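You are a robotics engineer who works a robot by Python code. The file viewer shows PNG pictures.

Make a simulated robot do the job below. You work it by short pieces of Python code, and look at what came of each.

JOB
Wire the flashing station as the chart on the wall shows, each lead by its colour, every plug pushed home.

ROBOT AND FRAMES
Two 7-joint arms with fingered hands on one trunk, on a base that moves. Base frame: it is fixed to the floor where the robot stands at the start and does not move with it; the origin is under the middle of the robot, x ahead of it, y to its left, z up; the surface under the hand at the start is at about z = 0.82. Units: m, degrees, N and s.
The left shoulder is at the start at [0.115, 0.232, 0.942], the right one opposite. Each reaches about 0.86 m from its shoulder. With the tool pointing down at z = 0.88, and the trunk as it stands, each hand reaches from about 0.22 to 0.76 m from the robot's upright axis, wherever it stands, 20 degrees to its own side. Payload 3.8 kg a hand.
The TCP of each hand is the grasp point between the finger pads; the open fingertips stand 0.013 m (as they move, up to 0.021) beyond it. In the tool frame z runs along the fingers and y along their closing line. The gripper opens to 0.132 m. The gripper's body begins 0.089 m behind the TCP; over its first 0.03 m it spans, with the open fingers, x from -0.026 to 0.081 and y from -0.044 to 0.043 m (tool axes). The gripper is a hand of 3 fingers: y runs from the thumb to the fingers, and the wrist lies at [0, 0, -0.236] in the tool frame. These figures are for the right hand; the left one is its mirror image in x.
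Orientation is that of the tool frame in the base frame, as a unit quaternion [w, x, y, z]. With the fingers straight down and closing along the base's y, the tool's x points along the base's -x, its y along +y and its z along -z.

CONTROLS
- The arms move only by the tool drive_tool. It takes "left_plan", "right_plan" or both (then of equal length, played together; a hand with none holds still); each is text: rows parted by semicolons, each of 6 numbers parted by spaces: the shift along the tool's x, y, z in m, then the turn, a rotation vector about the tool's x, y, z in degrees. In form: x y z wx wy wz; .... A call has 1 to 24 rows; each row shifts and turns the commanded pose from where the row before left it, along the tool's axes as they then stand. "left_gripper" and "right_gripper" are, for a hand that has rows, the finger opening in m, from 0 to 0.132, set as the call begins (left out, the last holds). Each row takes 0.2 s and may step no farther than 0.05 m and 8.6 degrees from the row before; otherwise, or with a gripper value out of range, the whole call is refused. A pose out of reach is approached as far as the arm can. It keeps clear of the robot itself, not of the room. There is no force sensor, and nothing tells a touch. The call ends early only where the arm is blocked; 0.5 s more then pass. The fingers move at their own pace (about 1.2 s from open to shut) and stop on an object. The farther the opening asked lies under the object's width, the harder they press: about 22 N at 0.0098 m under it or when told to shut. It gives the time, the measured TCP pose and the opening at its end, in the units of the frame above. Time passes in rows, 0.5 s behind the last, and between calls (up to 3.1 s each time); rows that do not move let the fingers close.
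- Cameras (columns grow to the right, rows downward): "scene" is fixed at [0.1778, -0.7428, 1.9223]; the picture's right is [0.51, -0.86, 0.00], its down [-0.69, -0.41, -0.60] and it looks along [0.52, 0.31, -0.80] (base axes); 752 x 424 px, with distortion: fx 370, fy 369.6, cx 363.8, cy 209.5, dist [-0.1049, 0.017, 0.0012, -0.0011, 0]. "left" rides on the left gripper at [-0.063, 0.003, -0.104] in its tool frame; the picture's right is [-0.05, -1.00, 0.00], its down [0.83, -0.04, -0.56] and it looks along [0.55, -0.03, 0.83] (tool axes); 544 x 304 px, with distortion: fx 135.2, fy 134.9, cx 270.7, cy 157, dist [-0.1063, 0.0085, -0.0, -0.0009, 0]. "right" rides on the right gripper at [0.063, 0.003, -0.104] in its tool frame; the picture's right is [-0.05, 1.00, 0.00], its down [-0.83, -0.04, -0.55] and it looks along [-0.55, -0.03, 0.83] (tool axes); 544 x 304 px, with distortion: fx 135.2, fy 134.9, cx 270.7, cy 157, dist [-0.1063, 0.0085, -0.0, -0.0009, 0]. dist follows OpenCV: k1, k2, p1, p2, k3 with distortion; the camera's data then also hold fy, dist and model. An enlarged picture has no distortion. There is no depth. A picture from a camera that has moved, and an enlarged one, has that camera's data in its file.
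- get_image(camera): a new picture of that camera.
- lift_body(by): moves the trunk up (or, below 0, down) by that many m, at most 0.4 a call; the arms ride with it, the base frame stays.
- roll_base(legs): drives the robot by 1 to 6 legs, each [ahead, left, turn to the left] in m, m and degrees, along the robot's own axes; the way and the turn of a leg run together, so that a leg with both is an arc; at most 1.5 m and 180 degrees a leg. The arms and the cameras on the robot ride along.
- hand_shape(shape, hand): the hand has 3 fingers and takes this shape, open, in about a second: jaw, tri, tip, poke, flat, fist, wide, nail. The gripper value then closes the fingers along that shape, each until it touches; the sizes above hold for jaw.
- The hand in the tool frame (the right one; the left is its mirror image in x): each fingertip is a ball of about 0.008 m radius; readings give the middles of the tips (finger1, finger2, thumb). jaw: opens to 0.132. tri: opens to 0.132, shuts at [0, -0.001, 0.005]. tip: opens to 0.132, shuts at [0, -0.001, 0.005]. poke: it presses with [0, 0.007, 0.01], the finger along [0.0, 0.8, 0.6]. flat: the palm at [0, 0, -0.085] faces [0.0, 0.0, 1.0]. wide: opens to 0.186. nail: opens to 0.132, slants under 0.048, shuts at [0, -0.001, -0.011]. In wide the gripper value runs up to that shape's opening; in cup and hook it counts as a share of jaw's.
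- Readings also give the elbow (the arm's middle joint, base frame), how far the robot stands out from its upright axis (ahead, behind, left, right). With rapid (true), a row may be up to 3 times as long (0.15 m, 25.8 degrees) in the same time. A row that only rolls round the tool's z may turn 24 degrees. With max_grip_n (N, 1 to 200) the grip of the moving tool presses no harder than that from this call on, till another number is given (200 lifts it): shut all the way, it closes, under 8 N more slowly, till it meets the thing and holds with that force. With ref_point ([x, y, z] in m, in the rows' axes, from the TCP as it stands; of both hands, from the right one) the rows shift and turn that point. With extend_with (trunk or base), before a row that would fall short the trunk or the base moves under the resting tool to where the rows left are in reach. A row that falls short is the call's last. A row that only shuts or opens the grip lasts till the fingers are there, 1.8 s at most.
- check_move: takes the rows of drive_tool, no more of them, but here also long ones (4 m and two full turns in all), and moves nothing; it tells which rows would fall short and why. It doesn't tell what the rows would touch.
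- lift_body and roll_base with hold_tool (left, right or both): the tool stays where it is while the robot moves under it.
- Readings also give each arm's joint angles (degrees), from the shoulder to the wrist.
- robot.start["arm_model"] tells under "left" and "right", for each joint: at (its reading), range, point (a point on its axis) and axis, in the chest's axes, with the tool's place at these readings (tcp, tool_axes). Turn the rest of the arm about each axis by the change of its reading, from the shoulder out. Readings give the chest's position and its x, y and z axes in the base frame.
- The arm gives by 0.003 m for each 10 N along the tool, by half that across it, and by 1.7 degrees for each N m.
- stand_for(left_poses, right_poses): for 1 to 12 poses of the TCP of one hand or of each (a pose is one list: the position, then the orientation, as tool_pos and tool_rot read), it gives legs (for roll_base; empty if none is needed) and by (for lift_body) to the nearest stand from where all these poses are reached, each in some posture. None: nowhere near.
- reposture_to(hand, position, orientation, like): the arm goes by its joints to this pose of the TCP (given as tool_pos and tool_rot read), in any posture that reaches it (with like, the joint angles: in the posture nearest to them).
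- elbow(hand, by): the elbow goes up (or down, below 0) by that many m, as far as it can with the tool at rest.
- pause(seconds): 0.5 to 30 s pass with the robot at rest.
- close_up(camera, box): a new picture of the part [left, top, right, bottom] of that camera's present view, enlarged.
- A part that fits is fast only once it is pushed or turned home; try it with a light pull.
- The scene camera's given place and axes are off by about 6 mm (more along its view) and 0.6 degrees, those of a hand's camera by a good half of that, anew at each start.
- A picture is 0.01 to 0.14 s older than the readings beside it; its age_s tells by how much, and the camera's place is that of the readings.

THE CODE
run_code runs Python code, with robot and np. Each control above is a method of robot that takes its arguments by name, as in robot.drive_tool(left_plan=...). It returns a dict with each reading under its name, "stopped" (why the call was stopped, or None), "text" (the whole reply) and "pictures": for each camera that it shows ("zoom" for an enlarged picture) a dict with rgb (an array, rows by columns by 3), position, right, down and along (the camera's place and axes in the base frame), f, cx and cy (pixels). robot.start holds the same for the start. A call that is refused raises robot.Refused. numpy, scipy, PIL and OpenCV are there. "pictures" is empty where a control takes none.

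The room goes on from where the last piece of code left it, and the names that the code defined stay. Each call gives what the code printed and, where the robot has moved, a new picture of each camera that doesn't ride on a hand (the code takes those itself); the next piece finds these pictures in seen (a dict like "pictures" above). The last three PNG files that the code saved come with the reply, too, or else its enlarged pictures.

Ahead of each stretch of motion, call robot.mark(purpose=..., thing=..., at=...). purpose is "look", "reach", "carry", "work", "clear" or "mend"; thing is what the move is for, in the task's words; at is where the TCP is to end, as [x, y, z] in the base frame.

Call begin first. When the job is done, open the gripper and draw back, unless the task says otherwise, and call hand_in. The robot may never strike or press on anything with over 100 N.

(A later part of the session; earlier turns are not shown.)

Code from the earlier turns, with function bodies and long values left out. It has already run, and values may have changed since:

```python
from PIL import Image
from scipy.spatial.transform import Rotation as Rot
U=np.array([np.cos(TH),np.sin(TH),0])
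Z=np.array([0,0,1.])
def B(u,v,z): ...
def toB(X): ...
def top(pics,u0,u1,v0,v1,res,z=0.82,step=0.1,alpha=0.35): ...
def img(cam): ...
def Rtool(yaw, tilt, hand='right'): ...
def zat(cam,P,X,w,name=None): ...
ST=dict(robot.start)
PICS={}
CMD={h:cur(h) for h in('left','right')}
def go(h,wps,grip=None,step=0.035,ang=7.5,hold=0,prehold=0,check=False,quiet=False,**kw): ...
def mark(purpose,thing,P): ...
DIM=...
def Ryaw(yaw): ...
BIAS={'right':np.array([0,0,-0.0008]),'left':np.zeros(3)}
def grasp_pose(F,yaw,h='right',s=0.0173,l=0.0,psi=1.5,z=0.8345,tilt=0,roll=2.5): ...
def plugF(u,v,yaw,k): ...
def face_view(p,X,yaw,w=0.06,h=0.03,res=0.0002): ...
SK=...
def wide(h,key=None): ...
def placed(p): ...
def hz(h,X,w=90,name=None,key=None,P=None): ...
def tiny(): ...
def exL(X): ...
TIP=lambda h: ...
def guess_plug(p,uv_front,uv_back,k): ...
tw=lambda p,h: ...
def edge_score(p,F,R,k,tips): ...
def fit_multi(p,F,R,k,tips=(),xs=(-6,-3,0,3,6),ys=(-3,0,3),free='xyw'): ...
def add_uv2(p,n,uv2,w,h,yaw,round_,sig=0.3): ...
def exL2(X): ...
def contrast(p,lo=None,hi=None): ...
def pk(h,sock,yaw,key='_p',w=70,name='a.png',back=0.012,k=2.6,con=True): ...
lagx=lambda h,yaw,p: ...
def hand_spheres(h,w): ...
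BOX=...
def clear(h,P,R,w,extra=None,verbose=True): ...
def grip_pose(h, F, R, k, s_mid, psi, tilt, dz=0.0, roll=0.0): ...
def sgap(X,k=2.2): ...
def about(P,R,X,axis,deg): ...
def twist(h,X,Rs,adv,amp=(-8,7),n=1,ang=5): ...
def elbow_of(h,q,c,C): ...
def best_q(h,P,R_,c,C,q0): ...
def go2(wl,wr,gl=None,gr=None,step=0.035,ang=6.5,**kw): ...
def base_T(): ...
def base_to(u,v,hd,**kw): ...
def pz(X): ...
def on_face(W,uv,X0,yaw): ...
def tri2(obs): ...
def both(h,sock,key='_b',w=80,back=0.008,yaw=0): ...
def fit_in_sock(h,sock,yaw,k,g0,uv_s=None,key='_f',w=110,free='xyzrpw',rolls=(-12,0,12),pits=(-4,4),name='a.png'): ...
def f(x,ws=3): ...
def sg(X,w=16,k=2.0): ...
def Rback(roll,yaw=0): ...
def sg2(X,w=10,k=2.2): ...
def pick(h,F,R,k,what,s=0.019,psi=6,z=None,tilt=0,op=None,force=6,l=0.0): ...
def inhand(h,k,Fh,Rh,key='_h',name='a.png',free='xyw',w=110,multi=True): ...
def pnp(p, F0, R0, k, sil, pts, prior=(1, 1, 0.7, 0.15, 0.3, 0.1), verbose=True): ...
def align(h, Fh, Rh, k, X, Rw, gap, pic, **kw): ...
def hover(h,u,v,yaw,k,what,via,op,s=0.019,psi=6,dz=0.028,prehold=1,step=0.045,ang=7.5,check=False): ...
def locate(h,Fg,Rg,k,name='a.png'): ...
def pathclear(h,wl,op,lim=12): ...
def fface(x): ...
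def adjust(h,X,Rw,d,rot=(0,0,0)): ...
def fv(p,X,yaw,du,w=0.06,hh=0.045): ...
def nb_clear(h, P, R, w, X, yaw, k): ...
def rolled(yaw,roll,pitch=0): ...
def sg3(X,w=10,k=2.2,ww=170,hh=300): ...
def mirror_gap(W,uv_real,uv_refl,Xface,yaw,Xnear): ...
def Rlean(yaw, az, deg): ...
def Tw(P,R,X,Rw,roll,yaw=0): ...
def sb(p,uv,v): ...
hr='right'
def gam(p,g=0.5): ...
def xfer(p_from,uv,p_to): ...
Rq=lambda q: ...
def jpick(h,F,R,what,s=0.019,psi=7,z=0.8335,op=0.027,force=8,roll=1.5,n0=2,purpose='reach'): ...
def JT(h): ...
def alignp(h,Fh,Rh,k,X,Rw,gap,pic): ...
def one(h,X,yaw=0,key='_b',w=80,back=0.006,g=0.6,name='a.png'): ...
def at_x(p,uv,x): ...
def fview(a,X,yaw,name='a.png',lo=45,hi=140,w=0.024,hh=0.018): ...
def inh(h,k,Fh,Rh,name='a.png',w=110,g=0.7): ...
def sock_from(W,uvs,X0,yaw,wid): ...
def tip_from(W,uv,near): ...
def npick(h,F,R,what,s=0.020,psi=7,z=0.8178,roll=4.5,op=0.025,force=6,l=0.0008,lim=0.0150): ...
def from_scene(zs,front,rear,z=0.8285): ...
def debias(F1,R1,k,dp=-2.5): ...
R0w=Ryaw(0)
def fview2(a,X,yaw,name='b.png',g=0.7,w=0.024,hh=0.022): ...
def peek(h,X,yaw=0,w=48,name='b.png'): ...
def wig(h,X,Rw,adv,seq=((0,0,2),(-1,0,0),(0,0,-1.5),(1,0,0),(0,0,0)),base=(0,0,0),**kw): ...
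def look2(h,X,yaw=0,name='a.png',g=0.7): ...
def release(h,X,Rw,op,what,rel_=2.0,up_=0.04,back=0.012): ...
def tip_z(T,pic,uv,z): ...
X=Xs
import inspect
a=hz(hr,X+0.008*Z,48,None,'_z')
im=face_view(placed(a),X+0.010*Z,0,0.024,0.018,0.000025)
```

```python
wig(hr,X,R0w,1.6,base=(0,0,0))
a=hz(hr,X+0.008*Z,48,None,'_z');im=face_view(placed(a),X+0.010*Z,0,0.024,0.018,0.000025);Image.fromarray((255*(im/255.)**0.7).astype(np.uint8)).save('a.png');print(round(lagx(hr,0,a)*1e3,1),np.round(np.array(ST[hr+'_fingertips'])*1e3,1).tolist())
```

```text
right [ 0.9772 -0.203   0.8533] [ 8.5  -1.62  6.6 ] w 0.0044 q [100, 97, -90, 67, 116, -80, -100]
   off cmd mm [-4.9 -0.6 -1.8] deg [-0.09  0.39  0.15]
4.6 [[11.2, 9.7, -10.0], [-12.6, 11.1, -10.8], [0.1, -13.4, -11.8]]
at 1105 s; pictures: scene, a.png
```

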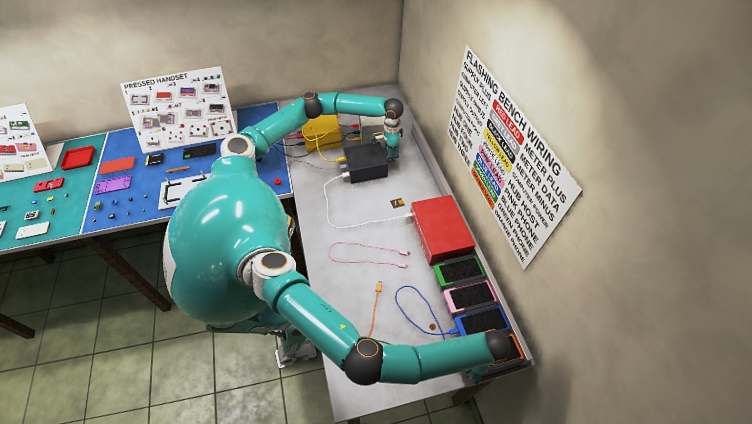

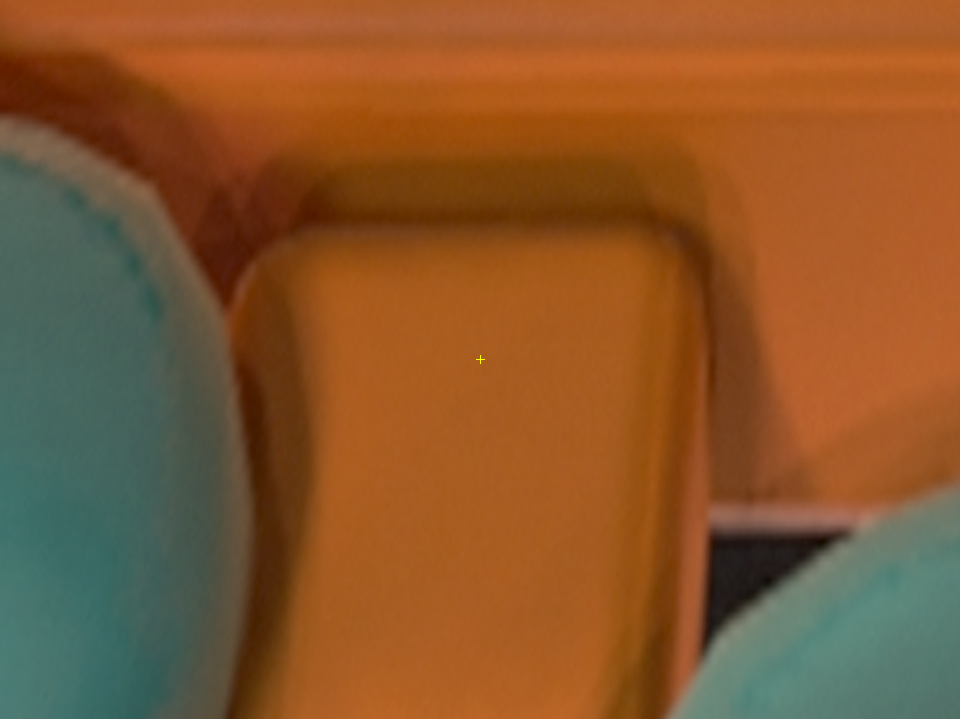

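```python
Xb=SK['bl'];a=hz(hr,Xb+0.006*Z,48,None,'_z');im=face_view(placed(a),Xb+0.008*Z,0,0.03,0.022,0.00003);Image.fromarray((255*(im/255.)**0.6).astype(np.uint8)).save('a.png');print([k for k in PICS.keys()])
```

```text
['r1', 'l1', '_tmp', 'r1z', 'l1comp', 'l1sup', 'r2', 'r2z', 'r3', 'r3z', 'r4z', 'r5z', 'r6z', 'r7z', 'r8z', 'r9z', 'r10', 'r10z', 'r11z', 'r12z', 'r13z', 'r14z', 'r15z', 'r16', 'r16z', 'r17z', 'r17s', 'r18', 'r19', 'r20', 'r21', 'r22', 'r23', 'r24', 'r25', 'r26', 'r27', 'r28', 'r29', 'r30', 'r31', 'r32', 'r33', 'r34', 'r35', 'r36', 'meter0', 'sup0', 'l3', 'l4', 'l5', 'l6', 'l7', 'l8', 'l9', 'l10', 'l11', 'l12', 'l13', 'l14', 'l16', 'l17', 'l18', 'l19', 'l20', 'l21', 'l22', 'l23', 'l24', 'l25', 'l26', 'l27', 'bk2h', 'bk2g', 'bk2c', 'mw', 'm0', 'm1', 'm2', 'm3', 'm4', '_b', 'm6', '_f', 'rc', 'gA', '_h', 'c0', 'c1', 'c5', 'c6', '_g', '_h0', 'd0', 'mref', 'o0', 'oref', 'sup1', '_g2', 'p0', 'pref', 'c4', 'r0', 'rref', '_z', '_r', '_f2', '_f3', '_m', '_l', '_h2', '_w', '_t', '_z2', 'hubref']
at 1108 s; pictures: a.png
```

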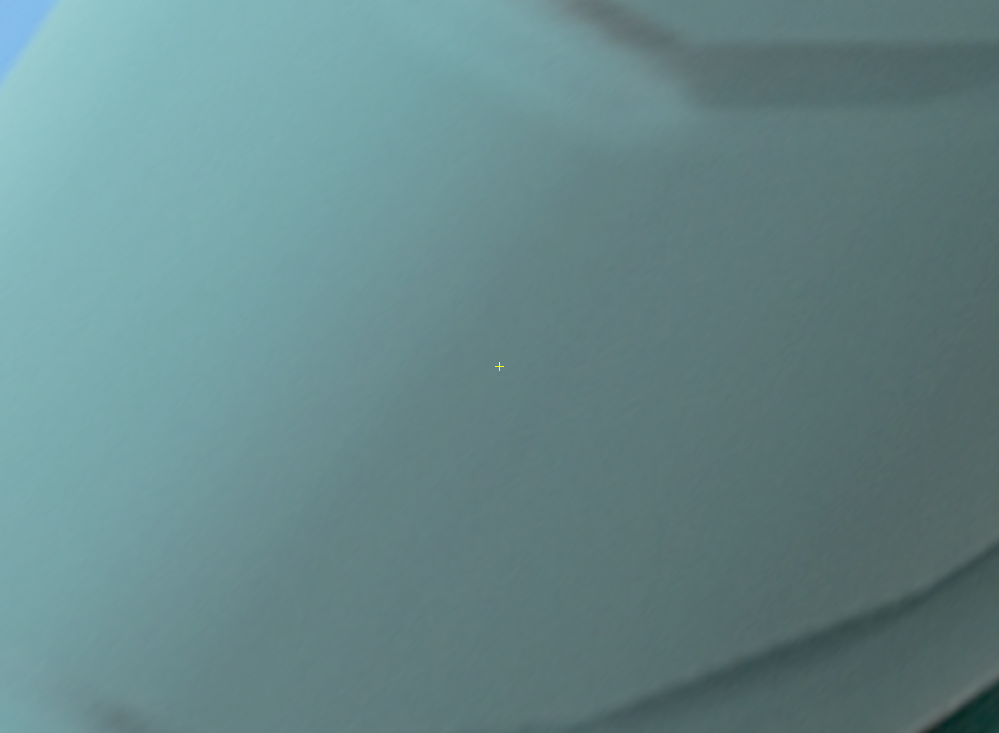

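```python
ims=[]
for k in ['r31','r32','r33','r34','r35','r36']:
    p=PICS[k];W=placed(p)
    print(k,(toB(W['position']-SK['bl'])*1e3).round(0),p['rgb'].shape,p['f'])
    im=face_view(W,SK['bl']+0.004*Z,0,0.03,0.028,0.00008);ims.append((255*(im/255.)**0.7).astype(np.uint8))
Image.fromarray(np.vstack([np.hstack(ims[:3]),np.hstack(ims[3:])])).save('a.png')
```

```text
r31 [-76.  -2.  94.] (307, 544, 3) 802.1
r32 [-75.  -2.  94.] (307, 544, 3) 802.1
r33 [-74.  -3.  93.] (307, 544, 3) 802.1
r34 [-73.  -3.  93.] (307, 544, 3) 802.1
r35 [-80.  -3.  92.] (307, 544, 3) 801.0
r36 [-80.  -3.  92.] (307, 544, 3) 802.1
at 1108 s; pictures: a.png
```

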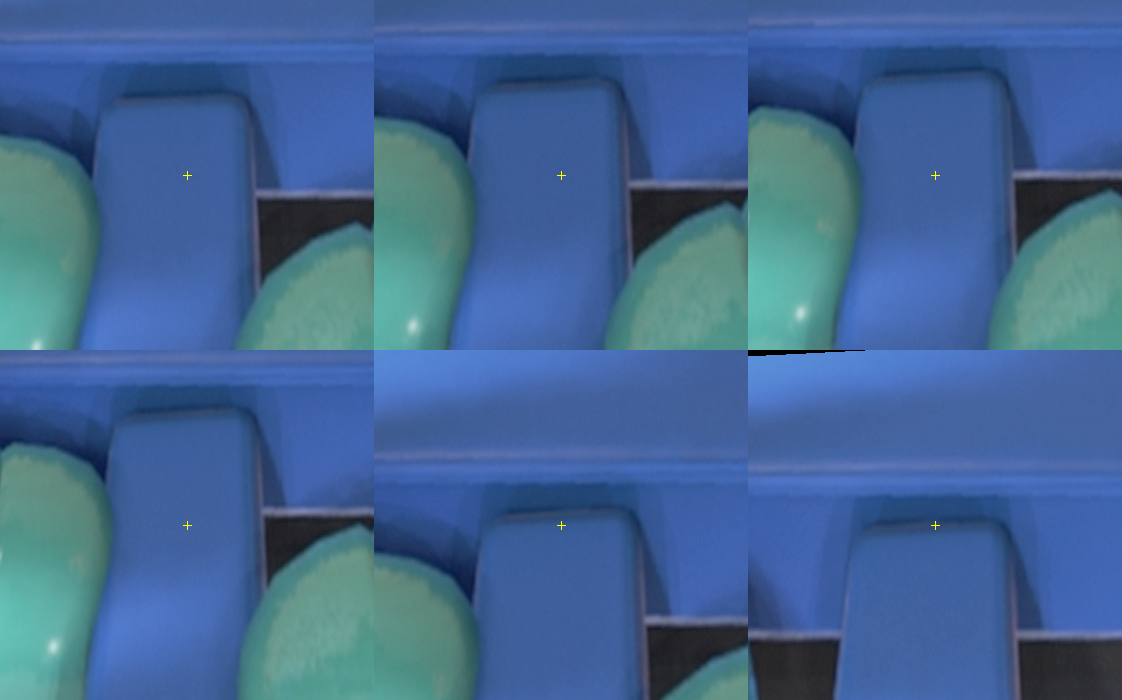

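```python
P1,R1_=adjust(hr,X,R0w,(-5.5,0,-0.3));go(hr,[(P1,R1_)],quiet=True)
P2,R2_=adjust(hr,X,R0w,(-3.6,0,0));go(hr,[(P2,R2_)],grip=0.013,prehold=1)
go(hr,[],grip=0.0,hold=1,max_grip_n=18)
def edge(h,X,name='a.png',dz=0.008,g=0.7):
    a=hz(h,X+(dz-0.002)*Z,56,None,'_z');im=face_view(placed(a),X+dz*Z,0,0.030,0.022,0.00003);Image.fromarray((255*(im/255.)**g).astype(np.uint8)).save(name);print('lag',round(lagx(h,0,a)*1e3,1),(toB(placed(a)['position']-X)*1e3).round(0),np.round(np.array(ST[h+'_fingertips'])*1e3,1).tolist());return a
a=edge(hr,X,dz=0.003)
```

```text
right [ 0.9751 -0.202   0.8522] [ 8.78 -1.16  6.74] w 0.0131 q [100, 98, -90, 69, 116, -79, -99]
   off cmd mm [ 2.1  0.4 -2.6] deg [ 0.13 -0.03  0.37]
right [ 0.975  -0.2021  0.852 ] [ 8.74 -1.27  6.71] w 0.0054 q [100, 98, -90, 69, 116, -79, -99]
   off cmd mm [ 2.   0.3 -2.8] deg [0.08 0.07 0.34]
lag -1.9 [-80. -15.  99.] [[11.9, 8.8, -10.8], [-12.5, 10.9, -10.9], [-0.3, -12.7, -12.3]]
at 1115 s; pictures: scene, a.png
```

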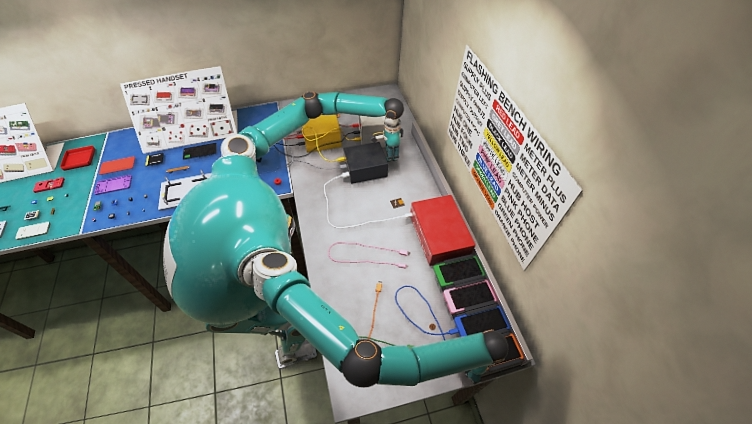

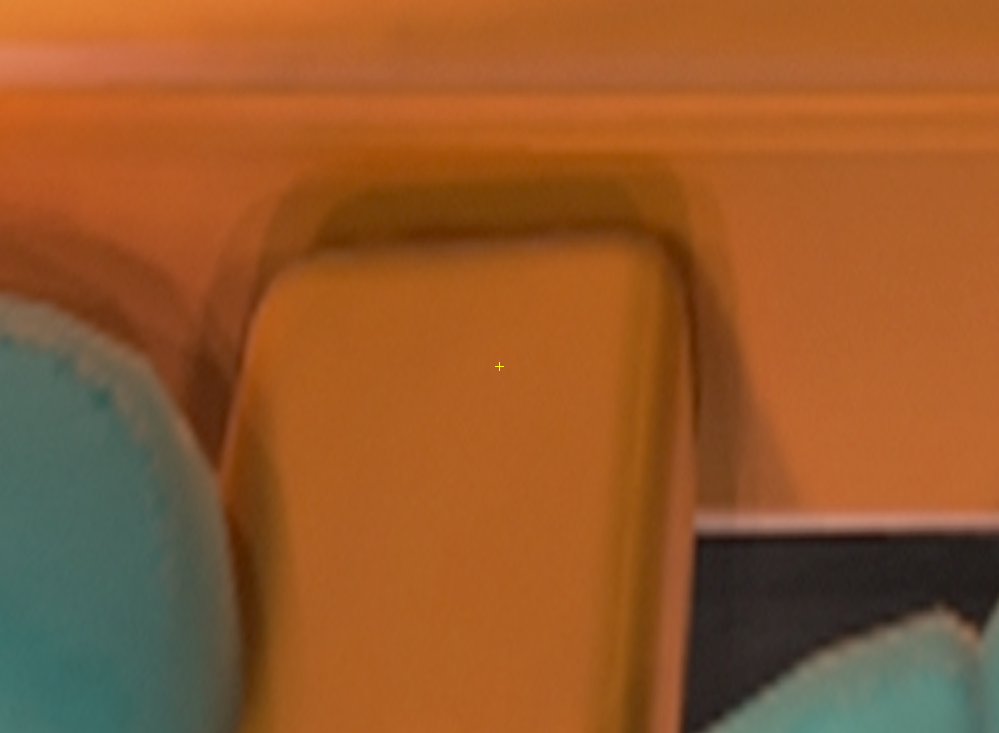

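```python
wig(hr,X,R0w,6.0)
a=edge(hr,X,dz=0.005)
```

```text
right [ 0.976  -0.2041  0.8527] [ 8.74 -1.16  6.75] w 0.0053 q [100, 97, -89, 68, 116, -80, -100]
   off cmd mm [-3.  -1.7 -2.1] deg [ 0.13 -0.03  0.34]
lag 2.5 [-74. -15.  99.] [[12.5, 8.4, -12.1], [-12.5, 10.9, -10.9], [0.4, -12.7, -11.8]]
at 1120 s; pictures: scene, a.png
```

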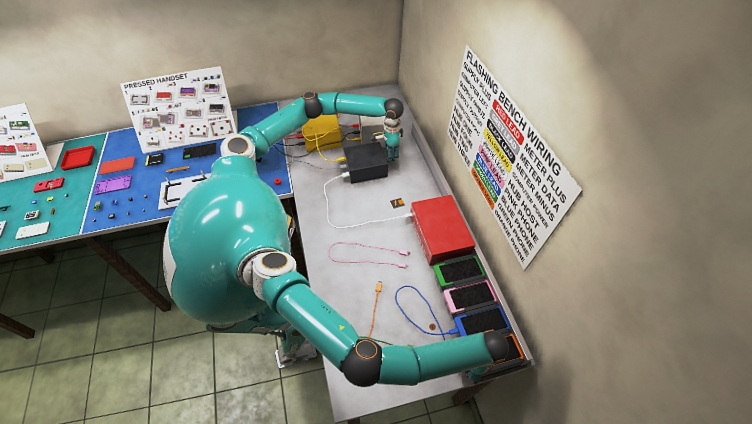

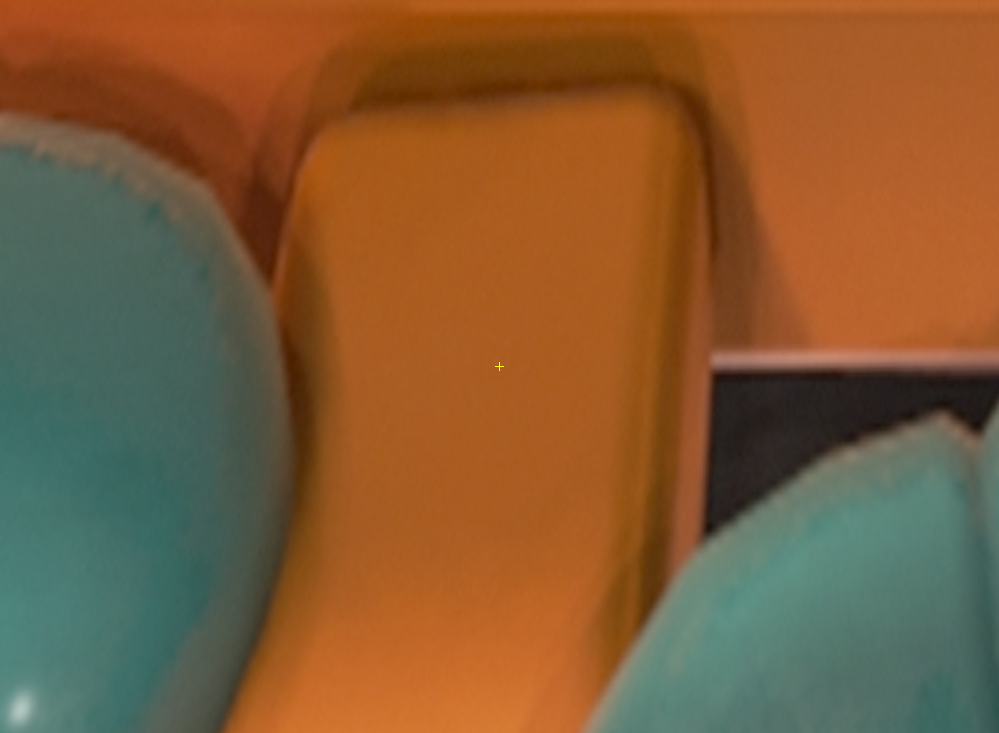

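```python
wig(hr,X,R0w,2.2,base=(1.5,0,0))
a=edge(hr,X,dz=0.008)
```

```text
right [ 0.9766 -0.2033  0.852 ] [ 8.59 -1.07  8.24] w 0.0052 q [99, 97, -89, 66, 117, -80, -101]
   off cmd mm [-4.6 -1.  -2.8] deg [0.12 0.09 0.17]
lag 4.8 [-72. -17.  99.] [[12.5, 8.4, -12.1], [-12.0, 10.7, -9.8], [0.4, -12.7, -11.8]]
at 1125 s; pictures: scene, a.png
```

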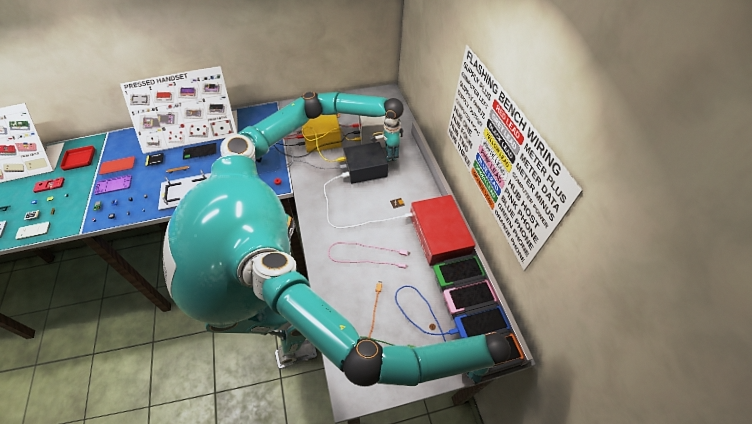

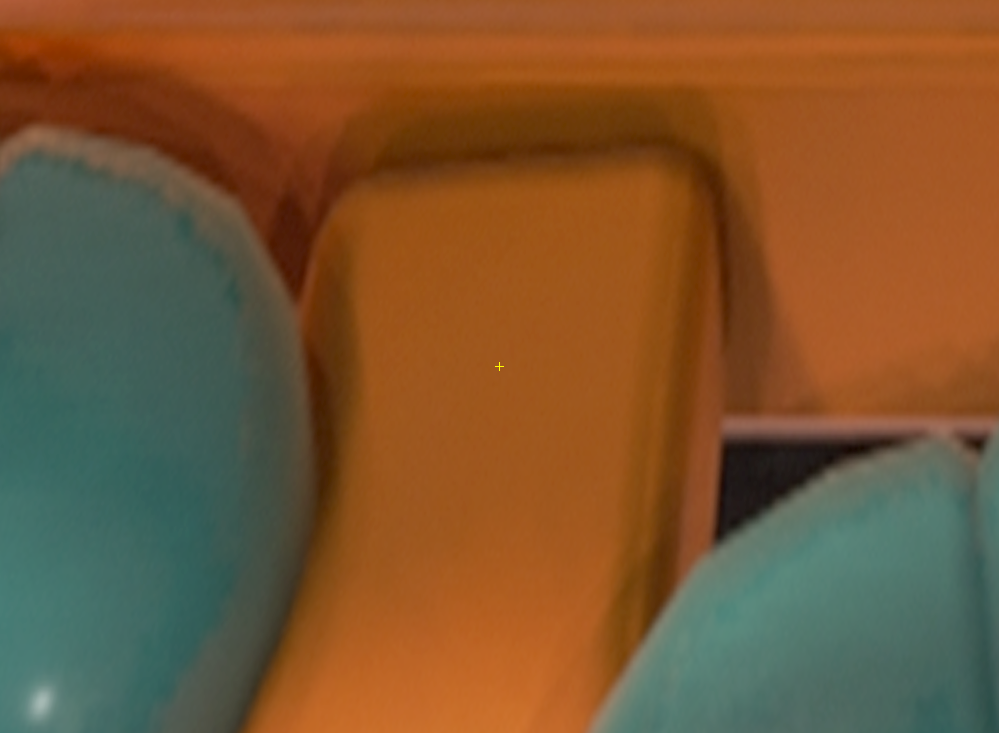

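```python
P1,R1_=adjust(hr,X,R0w,(-10.0,0,0));go(hr,[(P1,R1_)],step=0.006)
a=edge(hr,X,dz=-0.002)
```

```text
right [ 0.9756 -0.2016  0.8535] [ 8.88 -0.64  8.13] w 0.0052 q [99, 98, -88, 69, 117, -79, -101]
   off cmd mm [ 4.3  0.7 -1.3] deg [ 0.07 -0.33  0.4 ]
lag -3.0 [-82. -18.  99.] [[12.5, 8.4, -12.1], [-12.0, 10.7, -9.8], [0.4, -12.7, -11.8]]
at 1129 s; pictures: scene, a.png
```

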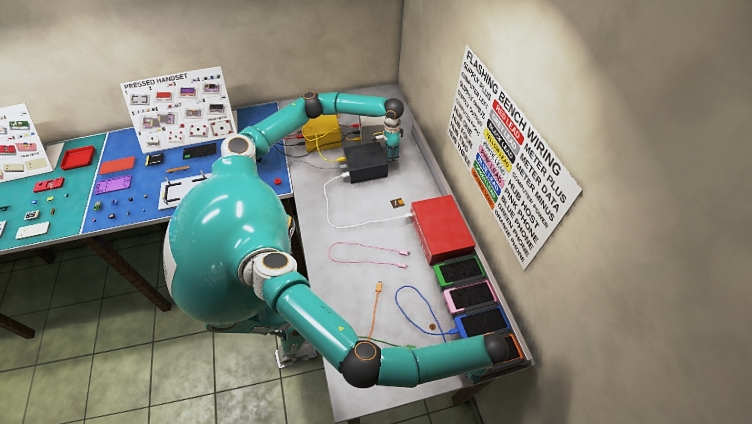

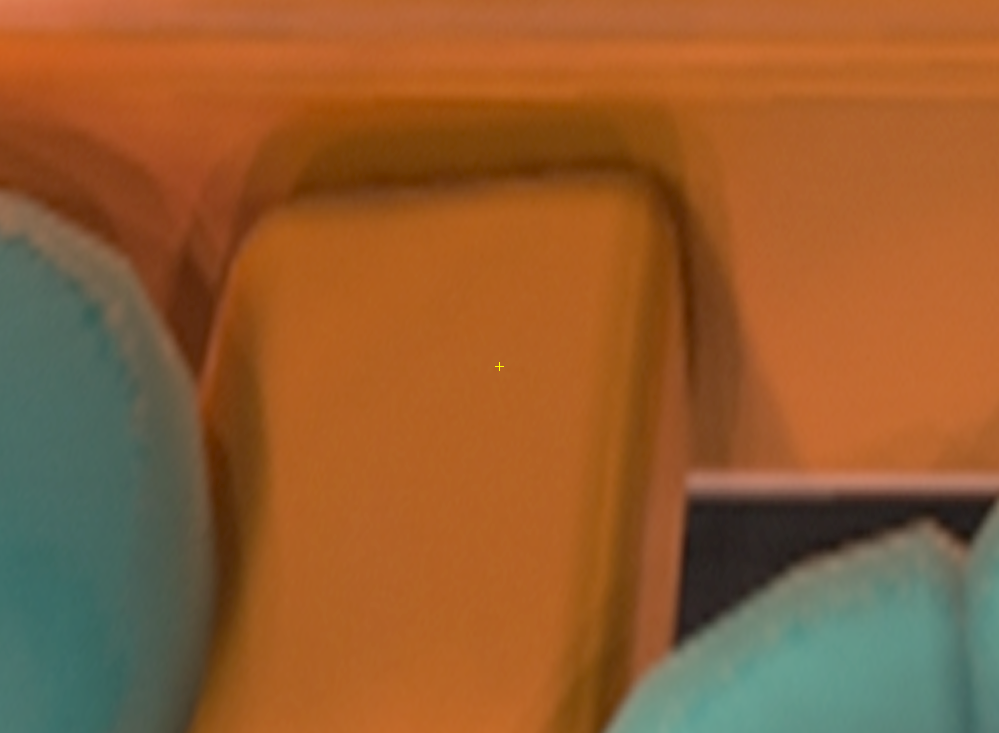

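```python
print({k:toB(v).round(4).tolist() for k,v in SK.items()});print(BIAS)
```

```text
{'or': [0.9954, -0.2036, 0.8577], 'bl': [0.9966, -0.1137, 0.8592], 'pk': [0.9966, -0.0239, 0.8592], 'gr': [0.9967, 0.066, 0.8592], 'h4': [0.9966, 0.1484, 0.8593], 'h3': [0.9966, 0.1903, 0.8593], 'grA': [0.8547, -0.1208, 0.8255], 'grC': [0.8316, -0.1672, 0.825], 'blA': [0.9583, -0.1626, 0.8256], 'blC2': [0.9082, -0.1568, 0.8249], 'cR': [0.8231, 0.565, 0.8591], 'cL': [0.8192, 0.6057, 0.8612], 'cP': [0.8188, 0.6466, 0.8601], 'h2': [0.9966, 0.232, 0.859], 'h1': [0.9966, 0.274, 0.859], 'hH': [0.9964, 0.3193, 0.8591], 'whA': [0.856, 0.3225, 0.829], 'whC': [0.8731, 0.2661, 0.8285], 'sM': [0.9169, 0.7904, 0.8611], 'sP': [0.9223, 0.835, 0.8599], 'sO': [0.9116, 0.7462, 0.8607], 'mP': [0.6795, 0.8223, 0.8603], 'mM': [0.6756, 0.7795, 0.8611], 'mD': [0.675, 0.8635, 0.8611]}
{'right': array([ 0.    ,  0.    , -0.0008]), 'left': array([ 0.00062832, -0.00083379, -0.0015    ])}
at 1129 s; pictures: none, as the robot has not moved
```

```python
sc=img('scene');zs=zat('scene',sc,B(0.87,0.03,0.825),250,'a.png')
im=top([zs],0.62,1.05,-0.28,0.40,0.0006,z=0.824,step=0.05)
Image.fromarray(np.asarray(im)).save('b.png')
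```

```text
at 1131 s; pictures: a.png, b.png
```

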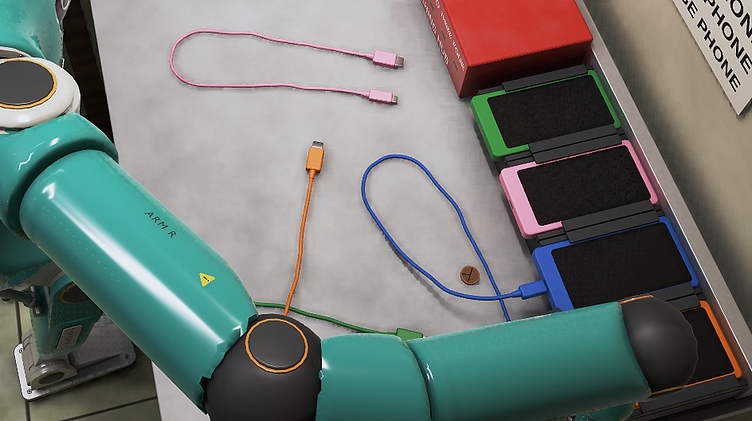

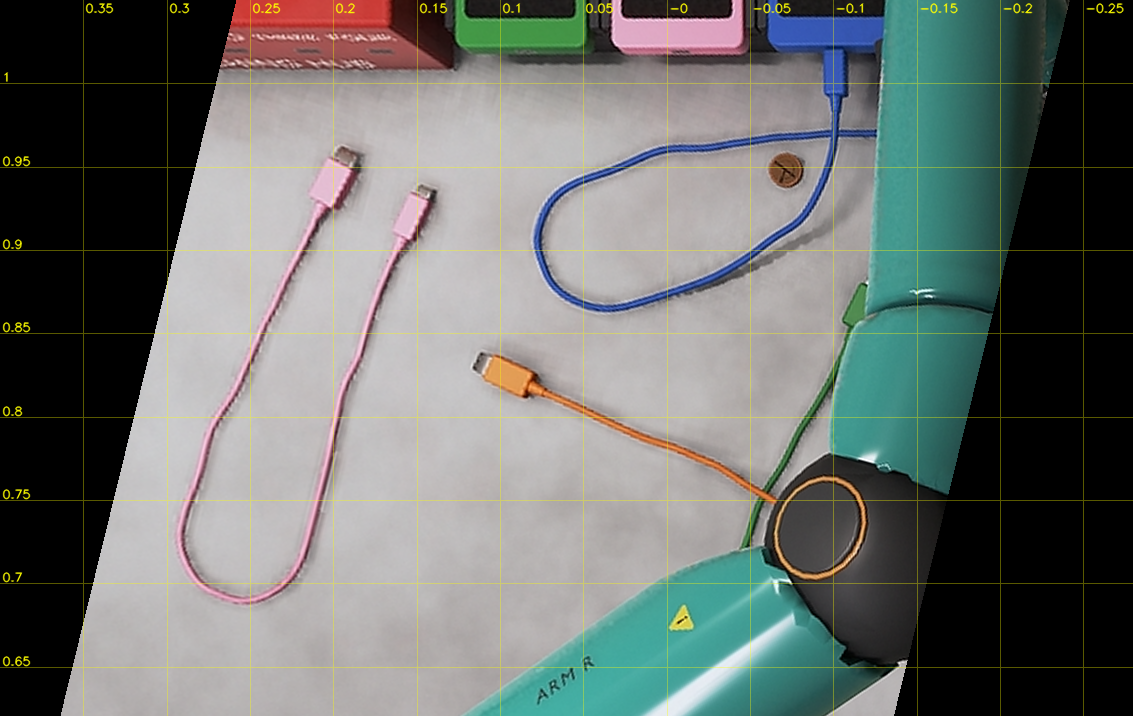

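```python
print({k:(toB(v[0]).round(3).tolist(),)+tuple(v[1:]) for k,v in BOX.items()})
for (u,v,yaw) in [(0.953,-0.035,-85),(0.953,-0.035,-70),(0.950,-0.01,-80)]:
    P=B(u,v,0.817);R=Rtool(yaw,0);print((u,v,yaw),end=' ');clear(hr,P,R,0.014)
for z in (0.825,0.835,0.845):
    P=B(0.963,0.03,z);R=Rtool(-85,0);print(z,end=' ');clear(hr,P,R,0.003)
for (u,v,yaw) in [(0.955,-0.01,-75),(0.948,0.0,-65),(0.94,0.01,-58)]:
    F=plugF(u,v,yaw,'A');P,R=grasp_pose(F,yaw,hr,s=0.0195,psi=6.5,z=0.8172,roll=3);print((u,v,yaw),end=' ');clear(hr,P,R,0.025)
```

```text
{'supply': ([0.917, 0.79, 0.0], -6.7, 0.15, 0.141, 0.9465), 'meter': ([0.68, 0.824, 0.0], -0.8, 0.152, 0.131, 0.914), 'computer': ([0.821, 0.606, 0.0], 0.5, 0.15, 0.131, 0.9), 'hub': ([0.997, 0.232, 0.0], 0, 0.15, 0.215, 0.899), 'phones': ([0.997, -0.069, 0.0], 0, 0.15, 0.38, 0.868), 'rail': ([1.15, 0.3, 0.0], 0, 0.1, 1.0, 0.88), 'wallL': ([-0.0, 1.255, 0.0], 0, 1.3, 0.2, 2.0)}
(0.953, -0.035, -85) {'phones': (np.float64(-16.5), [-12.0, 48.0, -43.0])}
(0.953, -0.035, -70) {'phones': (np.float64(-16.9), [-12.0, 48.0, -43.0])}
(0.95, -0.01, -80) {'phones': (np.float64(-14.0), [-12.0, 51.0, -49.0])}
0.825 {'phones': (np.float64(-16.9), [-12.0, 40.0, -37.0])}
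0.835 {'phones': (np.float64(-12.3), [-12.0, 37.0, -31.0])}
0.845 {'phones': (np.float64(-7.8), [-12.0, 33.0, -25.0])}
(0.955, -0.01, -75) {'phones': (np.float64(-16.5), [-12.0, 52.0, -43.0])}
(0.948, 0.0, -65) {'phones': (np.float64(-10.8), [-12.0, 55.0, -49.0])}
(0.94, 0.01, -58) {'phones': (np.float64(-0.1), [-12.0, 55.0, -49.0])}
at 1131 s; pictures: none, as the robot has not moved
```

```python
def Rroll(yaw,roll): return Rot.from_rotvec(Ryaw(yaw)[:,0]*np.radians(roll)).as_matrix()@Rtool(yaw,0)
for (u,v,yaw,roll) in [(0.945,0.01,-50,0),(0.945,0.01,-50,3),(0.945,0.01,-55,3),(0.941,0.02,-52,3)]:
    print((u,v,yaw,roll),end=' ');clear(hr,B(u,v,0.817),Rroll(yaw,roll),0.016)
for (u,v,z,yaw) in [(0.948,0.012,0.84,-52),(0.958,0.03,0.865,-55),(0.963,0.07,0.88,-60),(0.963,0.13,0.885,-60),(0.94,0.16,0.88,-55)]:
    print((u,v,z,yaw),end=' ');clear(hr,B(u,v,z),Rroll(yaw,3),0.003)
P0=CMD[hr][0];R0=CMD[hr][1]
wl=[(P0+0.015*Z,R0),(P0+0.04*Z-0.012*U,R0),(B(0.945,-0.10,0.905),Rroll(-22,3)),(B(0.94,0.01,0.875),Rroll(-52,3)),(B(0.94,0.015,0.85),Rroll(-52,3))]
pathclear(hr,wl,0.018);go(hr,wl,step=0.045,check=True)
```

```text
(0.945, 0.01, -50, 0) {'phones': (np.float64(-7.6), [-12.0, 52.0, -49.0])}
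(0.945, 0.01, -50, 3) {'phones': (np.float64(-5.5), [-12.0, 52.0, -49.0])}
(0.945, 0.01, -55, 3) {'phones': (np.float64(-7.3), [-12.0, 52.0, -49.0])}
(0.941, 0.02, -52, 3) {'phones': (np.float64(-2.3), [-12.0, 52.0, -49.0])}
(0.948, 0.012, 0.84, -52) {'phones': (np.float64(4.0), [-12.0, 37.0, -31.0])}
(0.958, 0.03, 0.865, -55) {'phones': (np.float64(10.0), [-12.0, 30.0, -20.0])}
(0.963, 0.07, 0.88, -60) {}
(0.963, 0.13, 0.885, -60) {'hub': (np.float64(-2.2), [-12.0, 30.0, -20.0])}
(0.94, 0.16, 0.88, -55) {'hub': (np.float64(14.7), [-12.0, 33.0, -25.0])}
[ 0.971 -0.202  0.87 ] 0.33 {'phones': (np.float64(8.3), [-12.0, 17.0, -11.0])}
[ 0.971 -0.202  0.87 ] 0.67 {'phones': (np.float64(10.5), [-12.0, 17.0, -11.0])}
[0.94  0.015 0.85 ] 1 {'phones': (np.float64(10.6), [-12.0, 40.0, -25.0])}
12 every row is in reach
right fingertips at the last pose, as now bent (base frame): [[0.68, -0.65, 0.861], [0.679, -0.675, 0.859], [0.657, -0.66, 0.86]]
at 1134 s; pictures: scene
```

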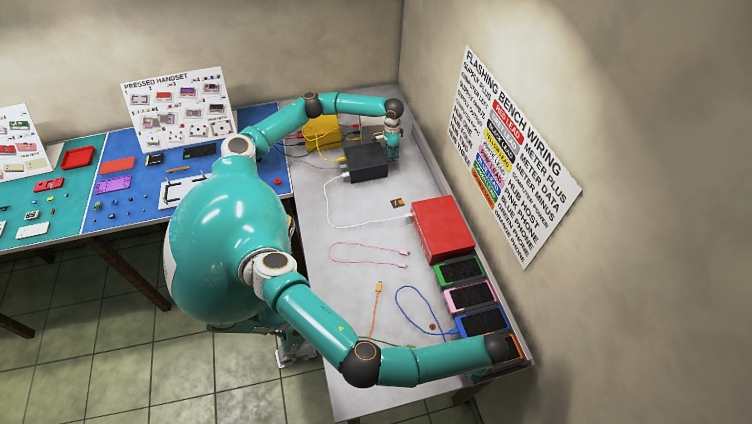

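```python
Pc=B(0.936,0.029,0.817)
wl=release(hr,X,R0w,0.018,'orange lead, small plug',rel_=2.3)
wl+=[(B(0.94,-0.10,0.905),Rroll(-20,3)),(B(0.932,0.02,0.875),Rroll(-48,2)),(Pc+0.028*Z,Rroll(-48,2))]
mark('reach','blue lead (its cord, to draw the big plug out from under it)',Pc)
go(hr,wl,step=0.045)
a=hz(hr,Pc,260,None,'_g');W=placed(a);w_=placed(wide(hr)) if False else None
im=top([W],0.86,1.02,-0.12,0.10,0.00022,z=0.8223,step=0.02);Image.fromarray(np.asarray(im)).save('a.png')
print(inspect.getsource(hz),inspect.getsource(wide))
```

```text
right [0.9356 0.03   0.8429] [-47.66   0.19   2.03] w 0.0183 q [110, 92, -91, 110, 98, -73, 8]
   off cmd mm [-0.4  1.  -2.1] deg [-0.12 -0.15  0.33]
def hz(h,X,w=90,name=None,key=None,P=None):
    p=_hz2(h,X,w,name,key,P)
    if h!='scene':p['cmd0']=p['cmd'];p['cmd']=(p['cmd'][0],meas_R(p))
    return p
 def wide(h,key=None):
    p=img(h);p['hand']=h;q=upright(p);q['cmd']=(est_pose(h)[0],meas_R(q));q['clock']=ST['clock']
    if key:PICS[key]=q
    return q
at 1140 s; pictures: scene, a.png
```

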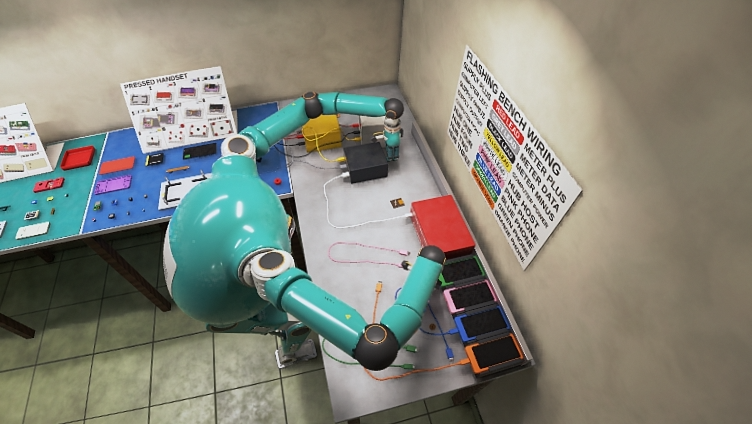

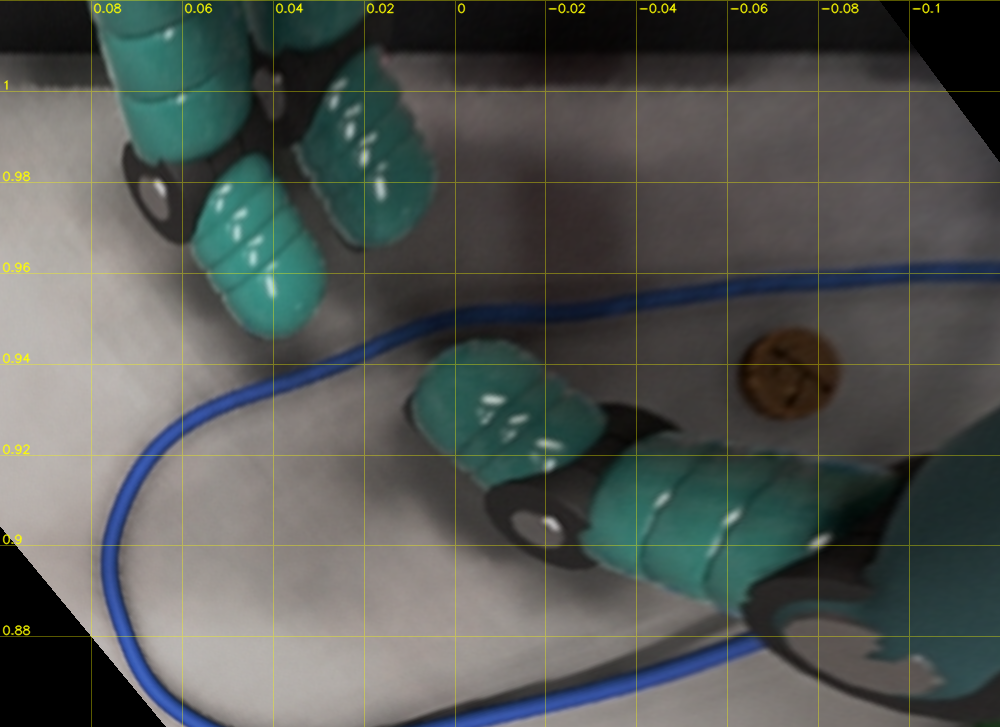

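```python
Pc=B(0.9368,0.0335,0.8182);Rp=Rroll(-50,2)
clear(hr,Pc-0.001*Z,Rp,0.018)
go(hr,[(Pc+0.008*Z,Rp),(Pc,Rp)],step=0.02)
go(hr,[],grip=0.0,hold=1,max_grip_n=12);print(np.round(np.array(ST[hr+'_fingertips'])*1e3,1).tolist())
a=hz(hr,Pc,130,'a.png','_g')
sc=img('scene');zs=zat('scene',sc,B(0.85,-0.06,0.825),250,'b.png')
```

```text
{'phones': (np.float64(1.4), [-12.0, 52.0, -49.0])}
right [0.9372 0.0338 0.8175] [-49.44   0.16   2.03] w 0.0189 q [108, 90, -92, 110, 96, -70, 12]
   off cmd mm [ 0.4  0.3 -0.7] deg [-0.1  -0.13  0.55]
right [0.9378 0.035  0.8187] [-49.6    0.22   2.28] w 0.0001 q [108, 90, -91, 110, 96, -70, 11]
   off cmd mm [1.  1.5 0.5] deg [ 0.01 -0.36  0.39]
[[12.1, 3.9, -8.3], [-12.6, 2.4, -9.4], [-0.1, -9.6, -11.0]]
at 1147 s; pictures: scene, a.png, b.png
```

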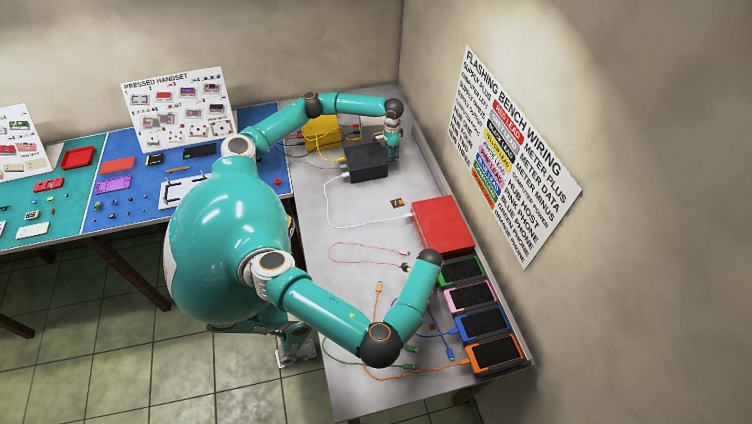

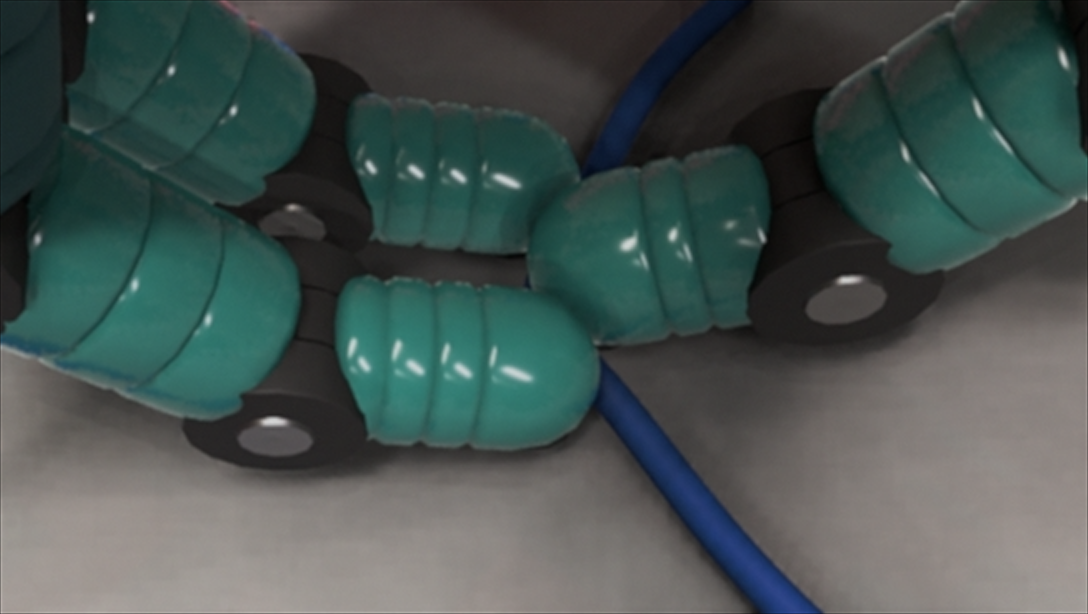

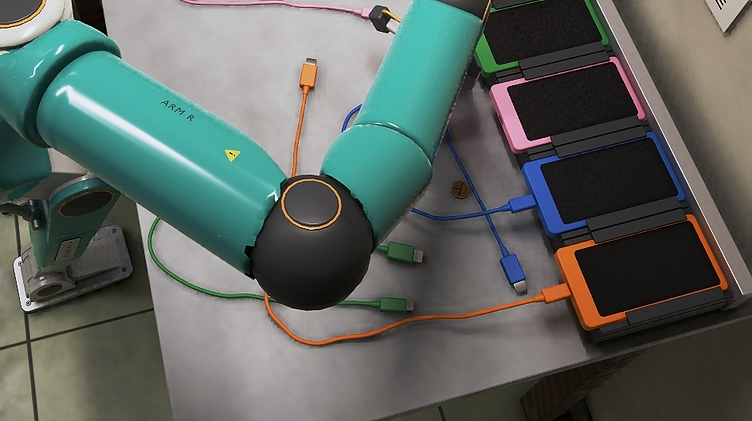

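```python
wl=[(B(0.938,0.036,0.835),Rroll(-50,2)),(B(0.946,0.042,0.862),Rroll(-54,2)),(B(0.960,0.06,0.884),Rroll(-60,2)),(B(0.963,0.10,0.893),Rroll(-62,2))]
pathclear(hr,wl,0.0,lim=8)
mark('work','blue lead (draw the big plug out by its cord)',B(0.745,0.04,0.83))
go(hr,wl,step=0.016)
sc=img('scene');zs=zat('scene',sc,B(0.92,-0.04,0.825),170,'b.png')
```

```text
[0.938 0.036 0.835] 0.33 {'phones': (np.float64(7.2), [-12.0, 46.0, -49.0])}
right [0.9639 0.1003 0.8912] [-61.49   0.1    2.06] w 0.0001 q [118, 81, -88, 104, 101, -80, 28]
   off cmd mm [ 0.9  0.3 -1.8] deg [-0.06 -0.1   0.5 ]
at 1152 s; pictures: scene, b.png
```

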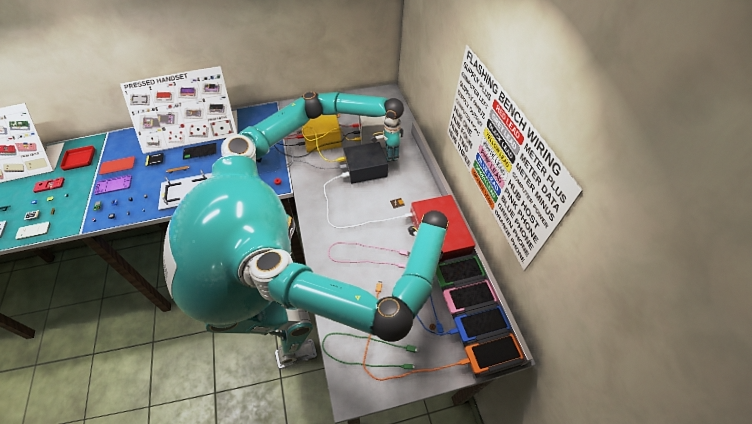

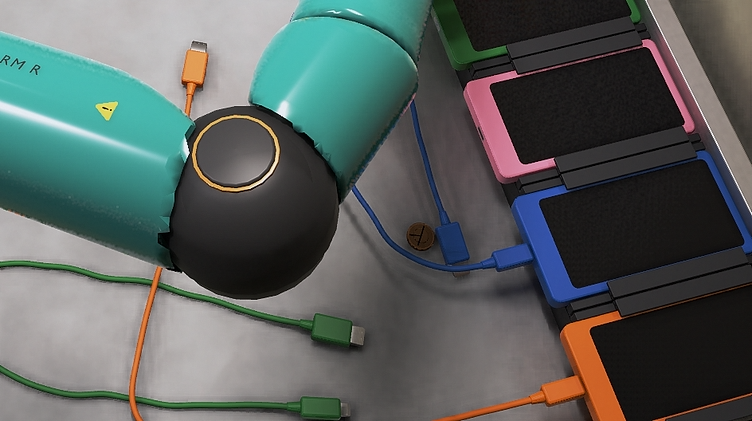

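```python
wl=[(B(0.964,0.14,0.896),Rroll(-62,2)),(B(0.94,0.16,0.893),Rroll(-60,2)),(B(0.89,0.16,0.885),Rroll(-52,1)),(B(0.84,0.14,0.878),Rroll(-36,0)),(B(0.795,0.10,0.87),Rroll(-16,0)),(B(0.765,0.06,0.86),Rroll(2,0))]
pathclear(hr,wl,0.0,lim=8)
go(hr,wl,step=0.024,check=True)
go(hr,wl,step=0.024)
sc=img('scene');zs=zat('scene',sc,B(0.88,0.0,0.825),200,'b.png')
a=wide(hr);im=top([placed(a)],0.70,1.02,-0.14,0.22,0.0004,z=0.8243,step=0.05);Image.fromarray(np.asarray(im)).save('a.png')
```

```text
[0.964 0.14  0.896] 0.67 {'hub': (np.float64(6.6), [-12.0, 24.0, -18.0])}
[0.964 0.14  0.896] 1 {'hub': (np.float64(7.4), [-12.0, 24.0, -18.0])}
16 every row is in reach
right fingertips at the last pose, as now bent (base frame): [[0.571, -0.496, 0.869], [0.589, -0.512, 0.868], [0.573, -0.512, 0.869]]
right [0.7679 0.0573 0.8568] [ 1.81 -0.04  0.11] w 0.0001 q [52, 94, -19, 144, 96, -90, -16]
   off cmd mm [ 2.9 -2.7 -3.2] deg [ 0.1   0.05 -0.19]
at 1161 s; pictures: scene, b.png, a.png
```

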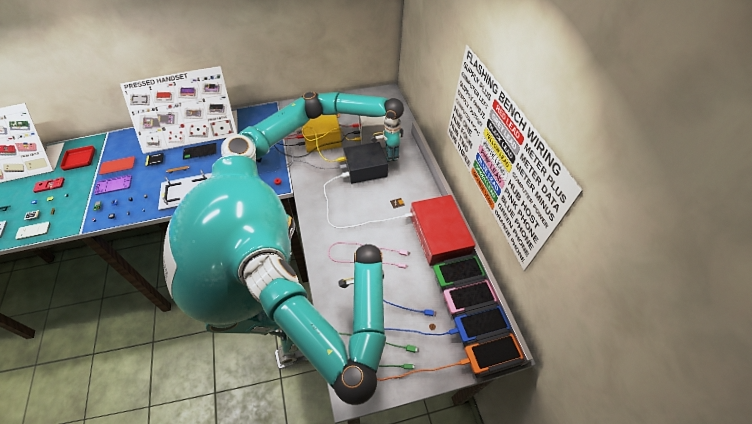

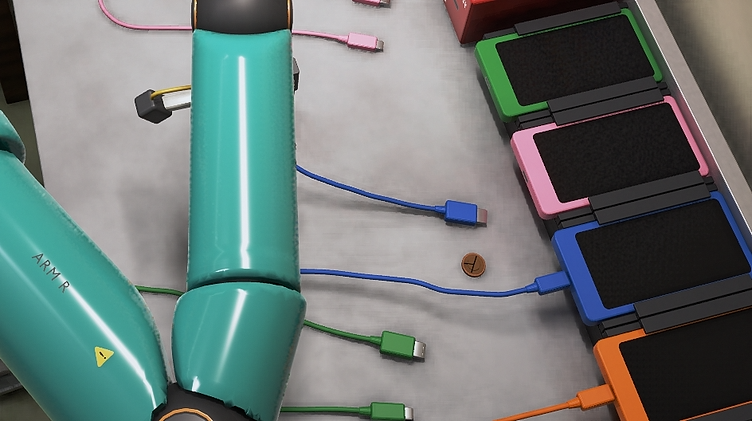

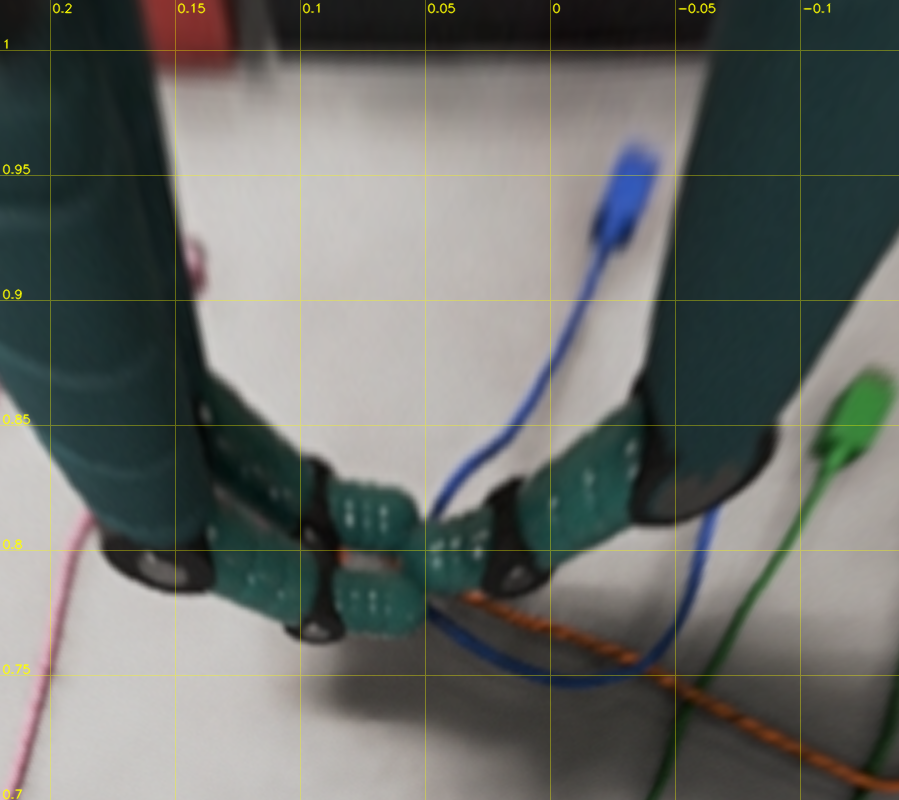

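```python
P1=B(0.768,0.028,0.834);R1_=Rroll(6,0)
go(hr,[(P1,R1_)],step=0.02,quiet=True)
mark('clear','blue lead (its cord)',P1+0.03*Z)
go(hr,[(P1+0.002*Z,R1_)],grip=0.025,hold=1)
sc=img('scene');zs=zat('scene',sc,B(0.95,-0.03,0.825),80,'b.png')
a=wide(hr);im=top([placed(a)],0.70,1.02,-0.14,0.22,0.0004,z=0.8243,step=0.05);Image.fromarray(np.asarray(im)).save('a.png')
```

```text
right [0.7711 0.0265 0.8346] [ 6.24  0.29 -0.14] w 0.0196 q [38, 106, -16, 142, 94, -75, -28]
   off cmd mm [ 3.1 -1.5 -1.4] deg [-0.11 -0.31  0.24]
at 1167 s; pictures: scene, b.png, a.png
```

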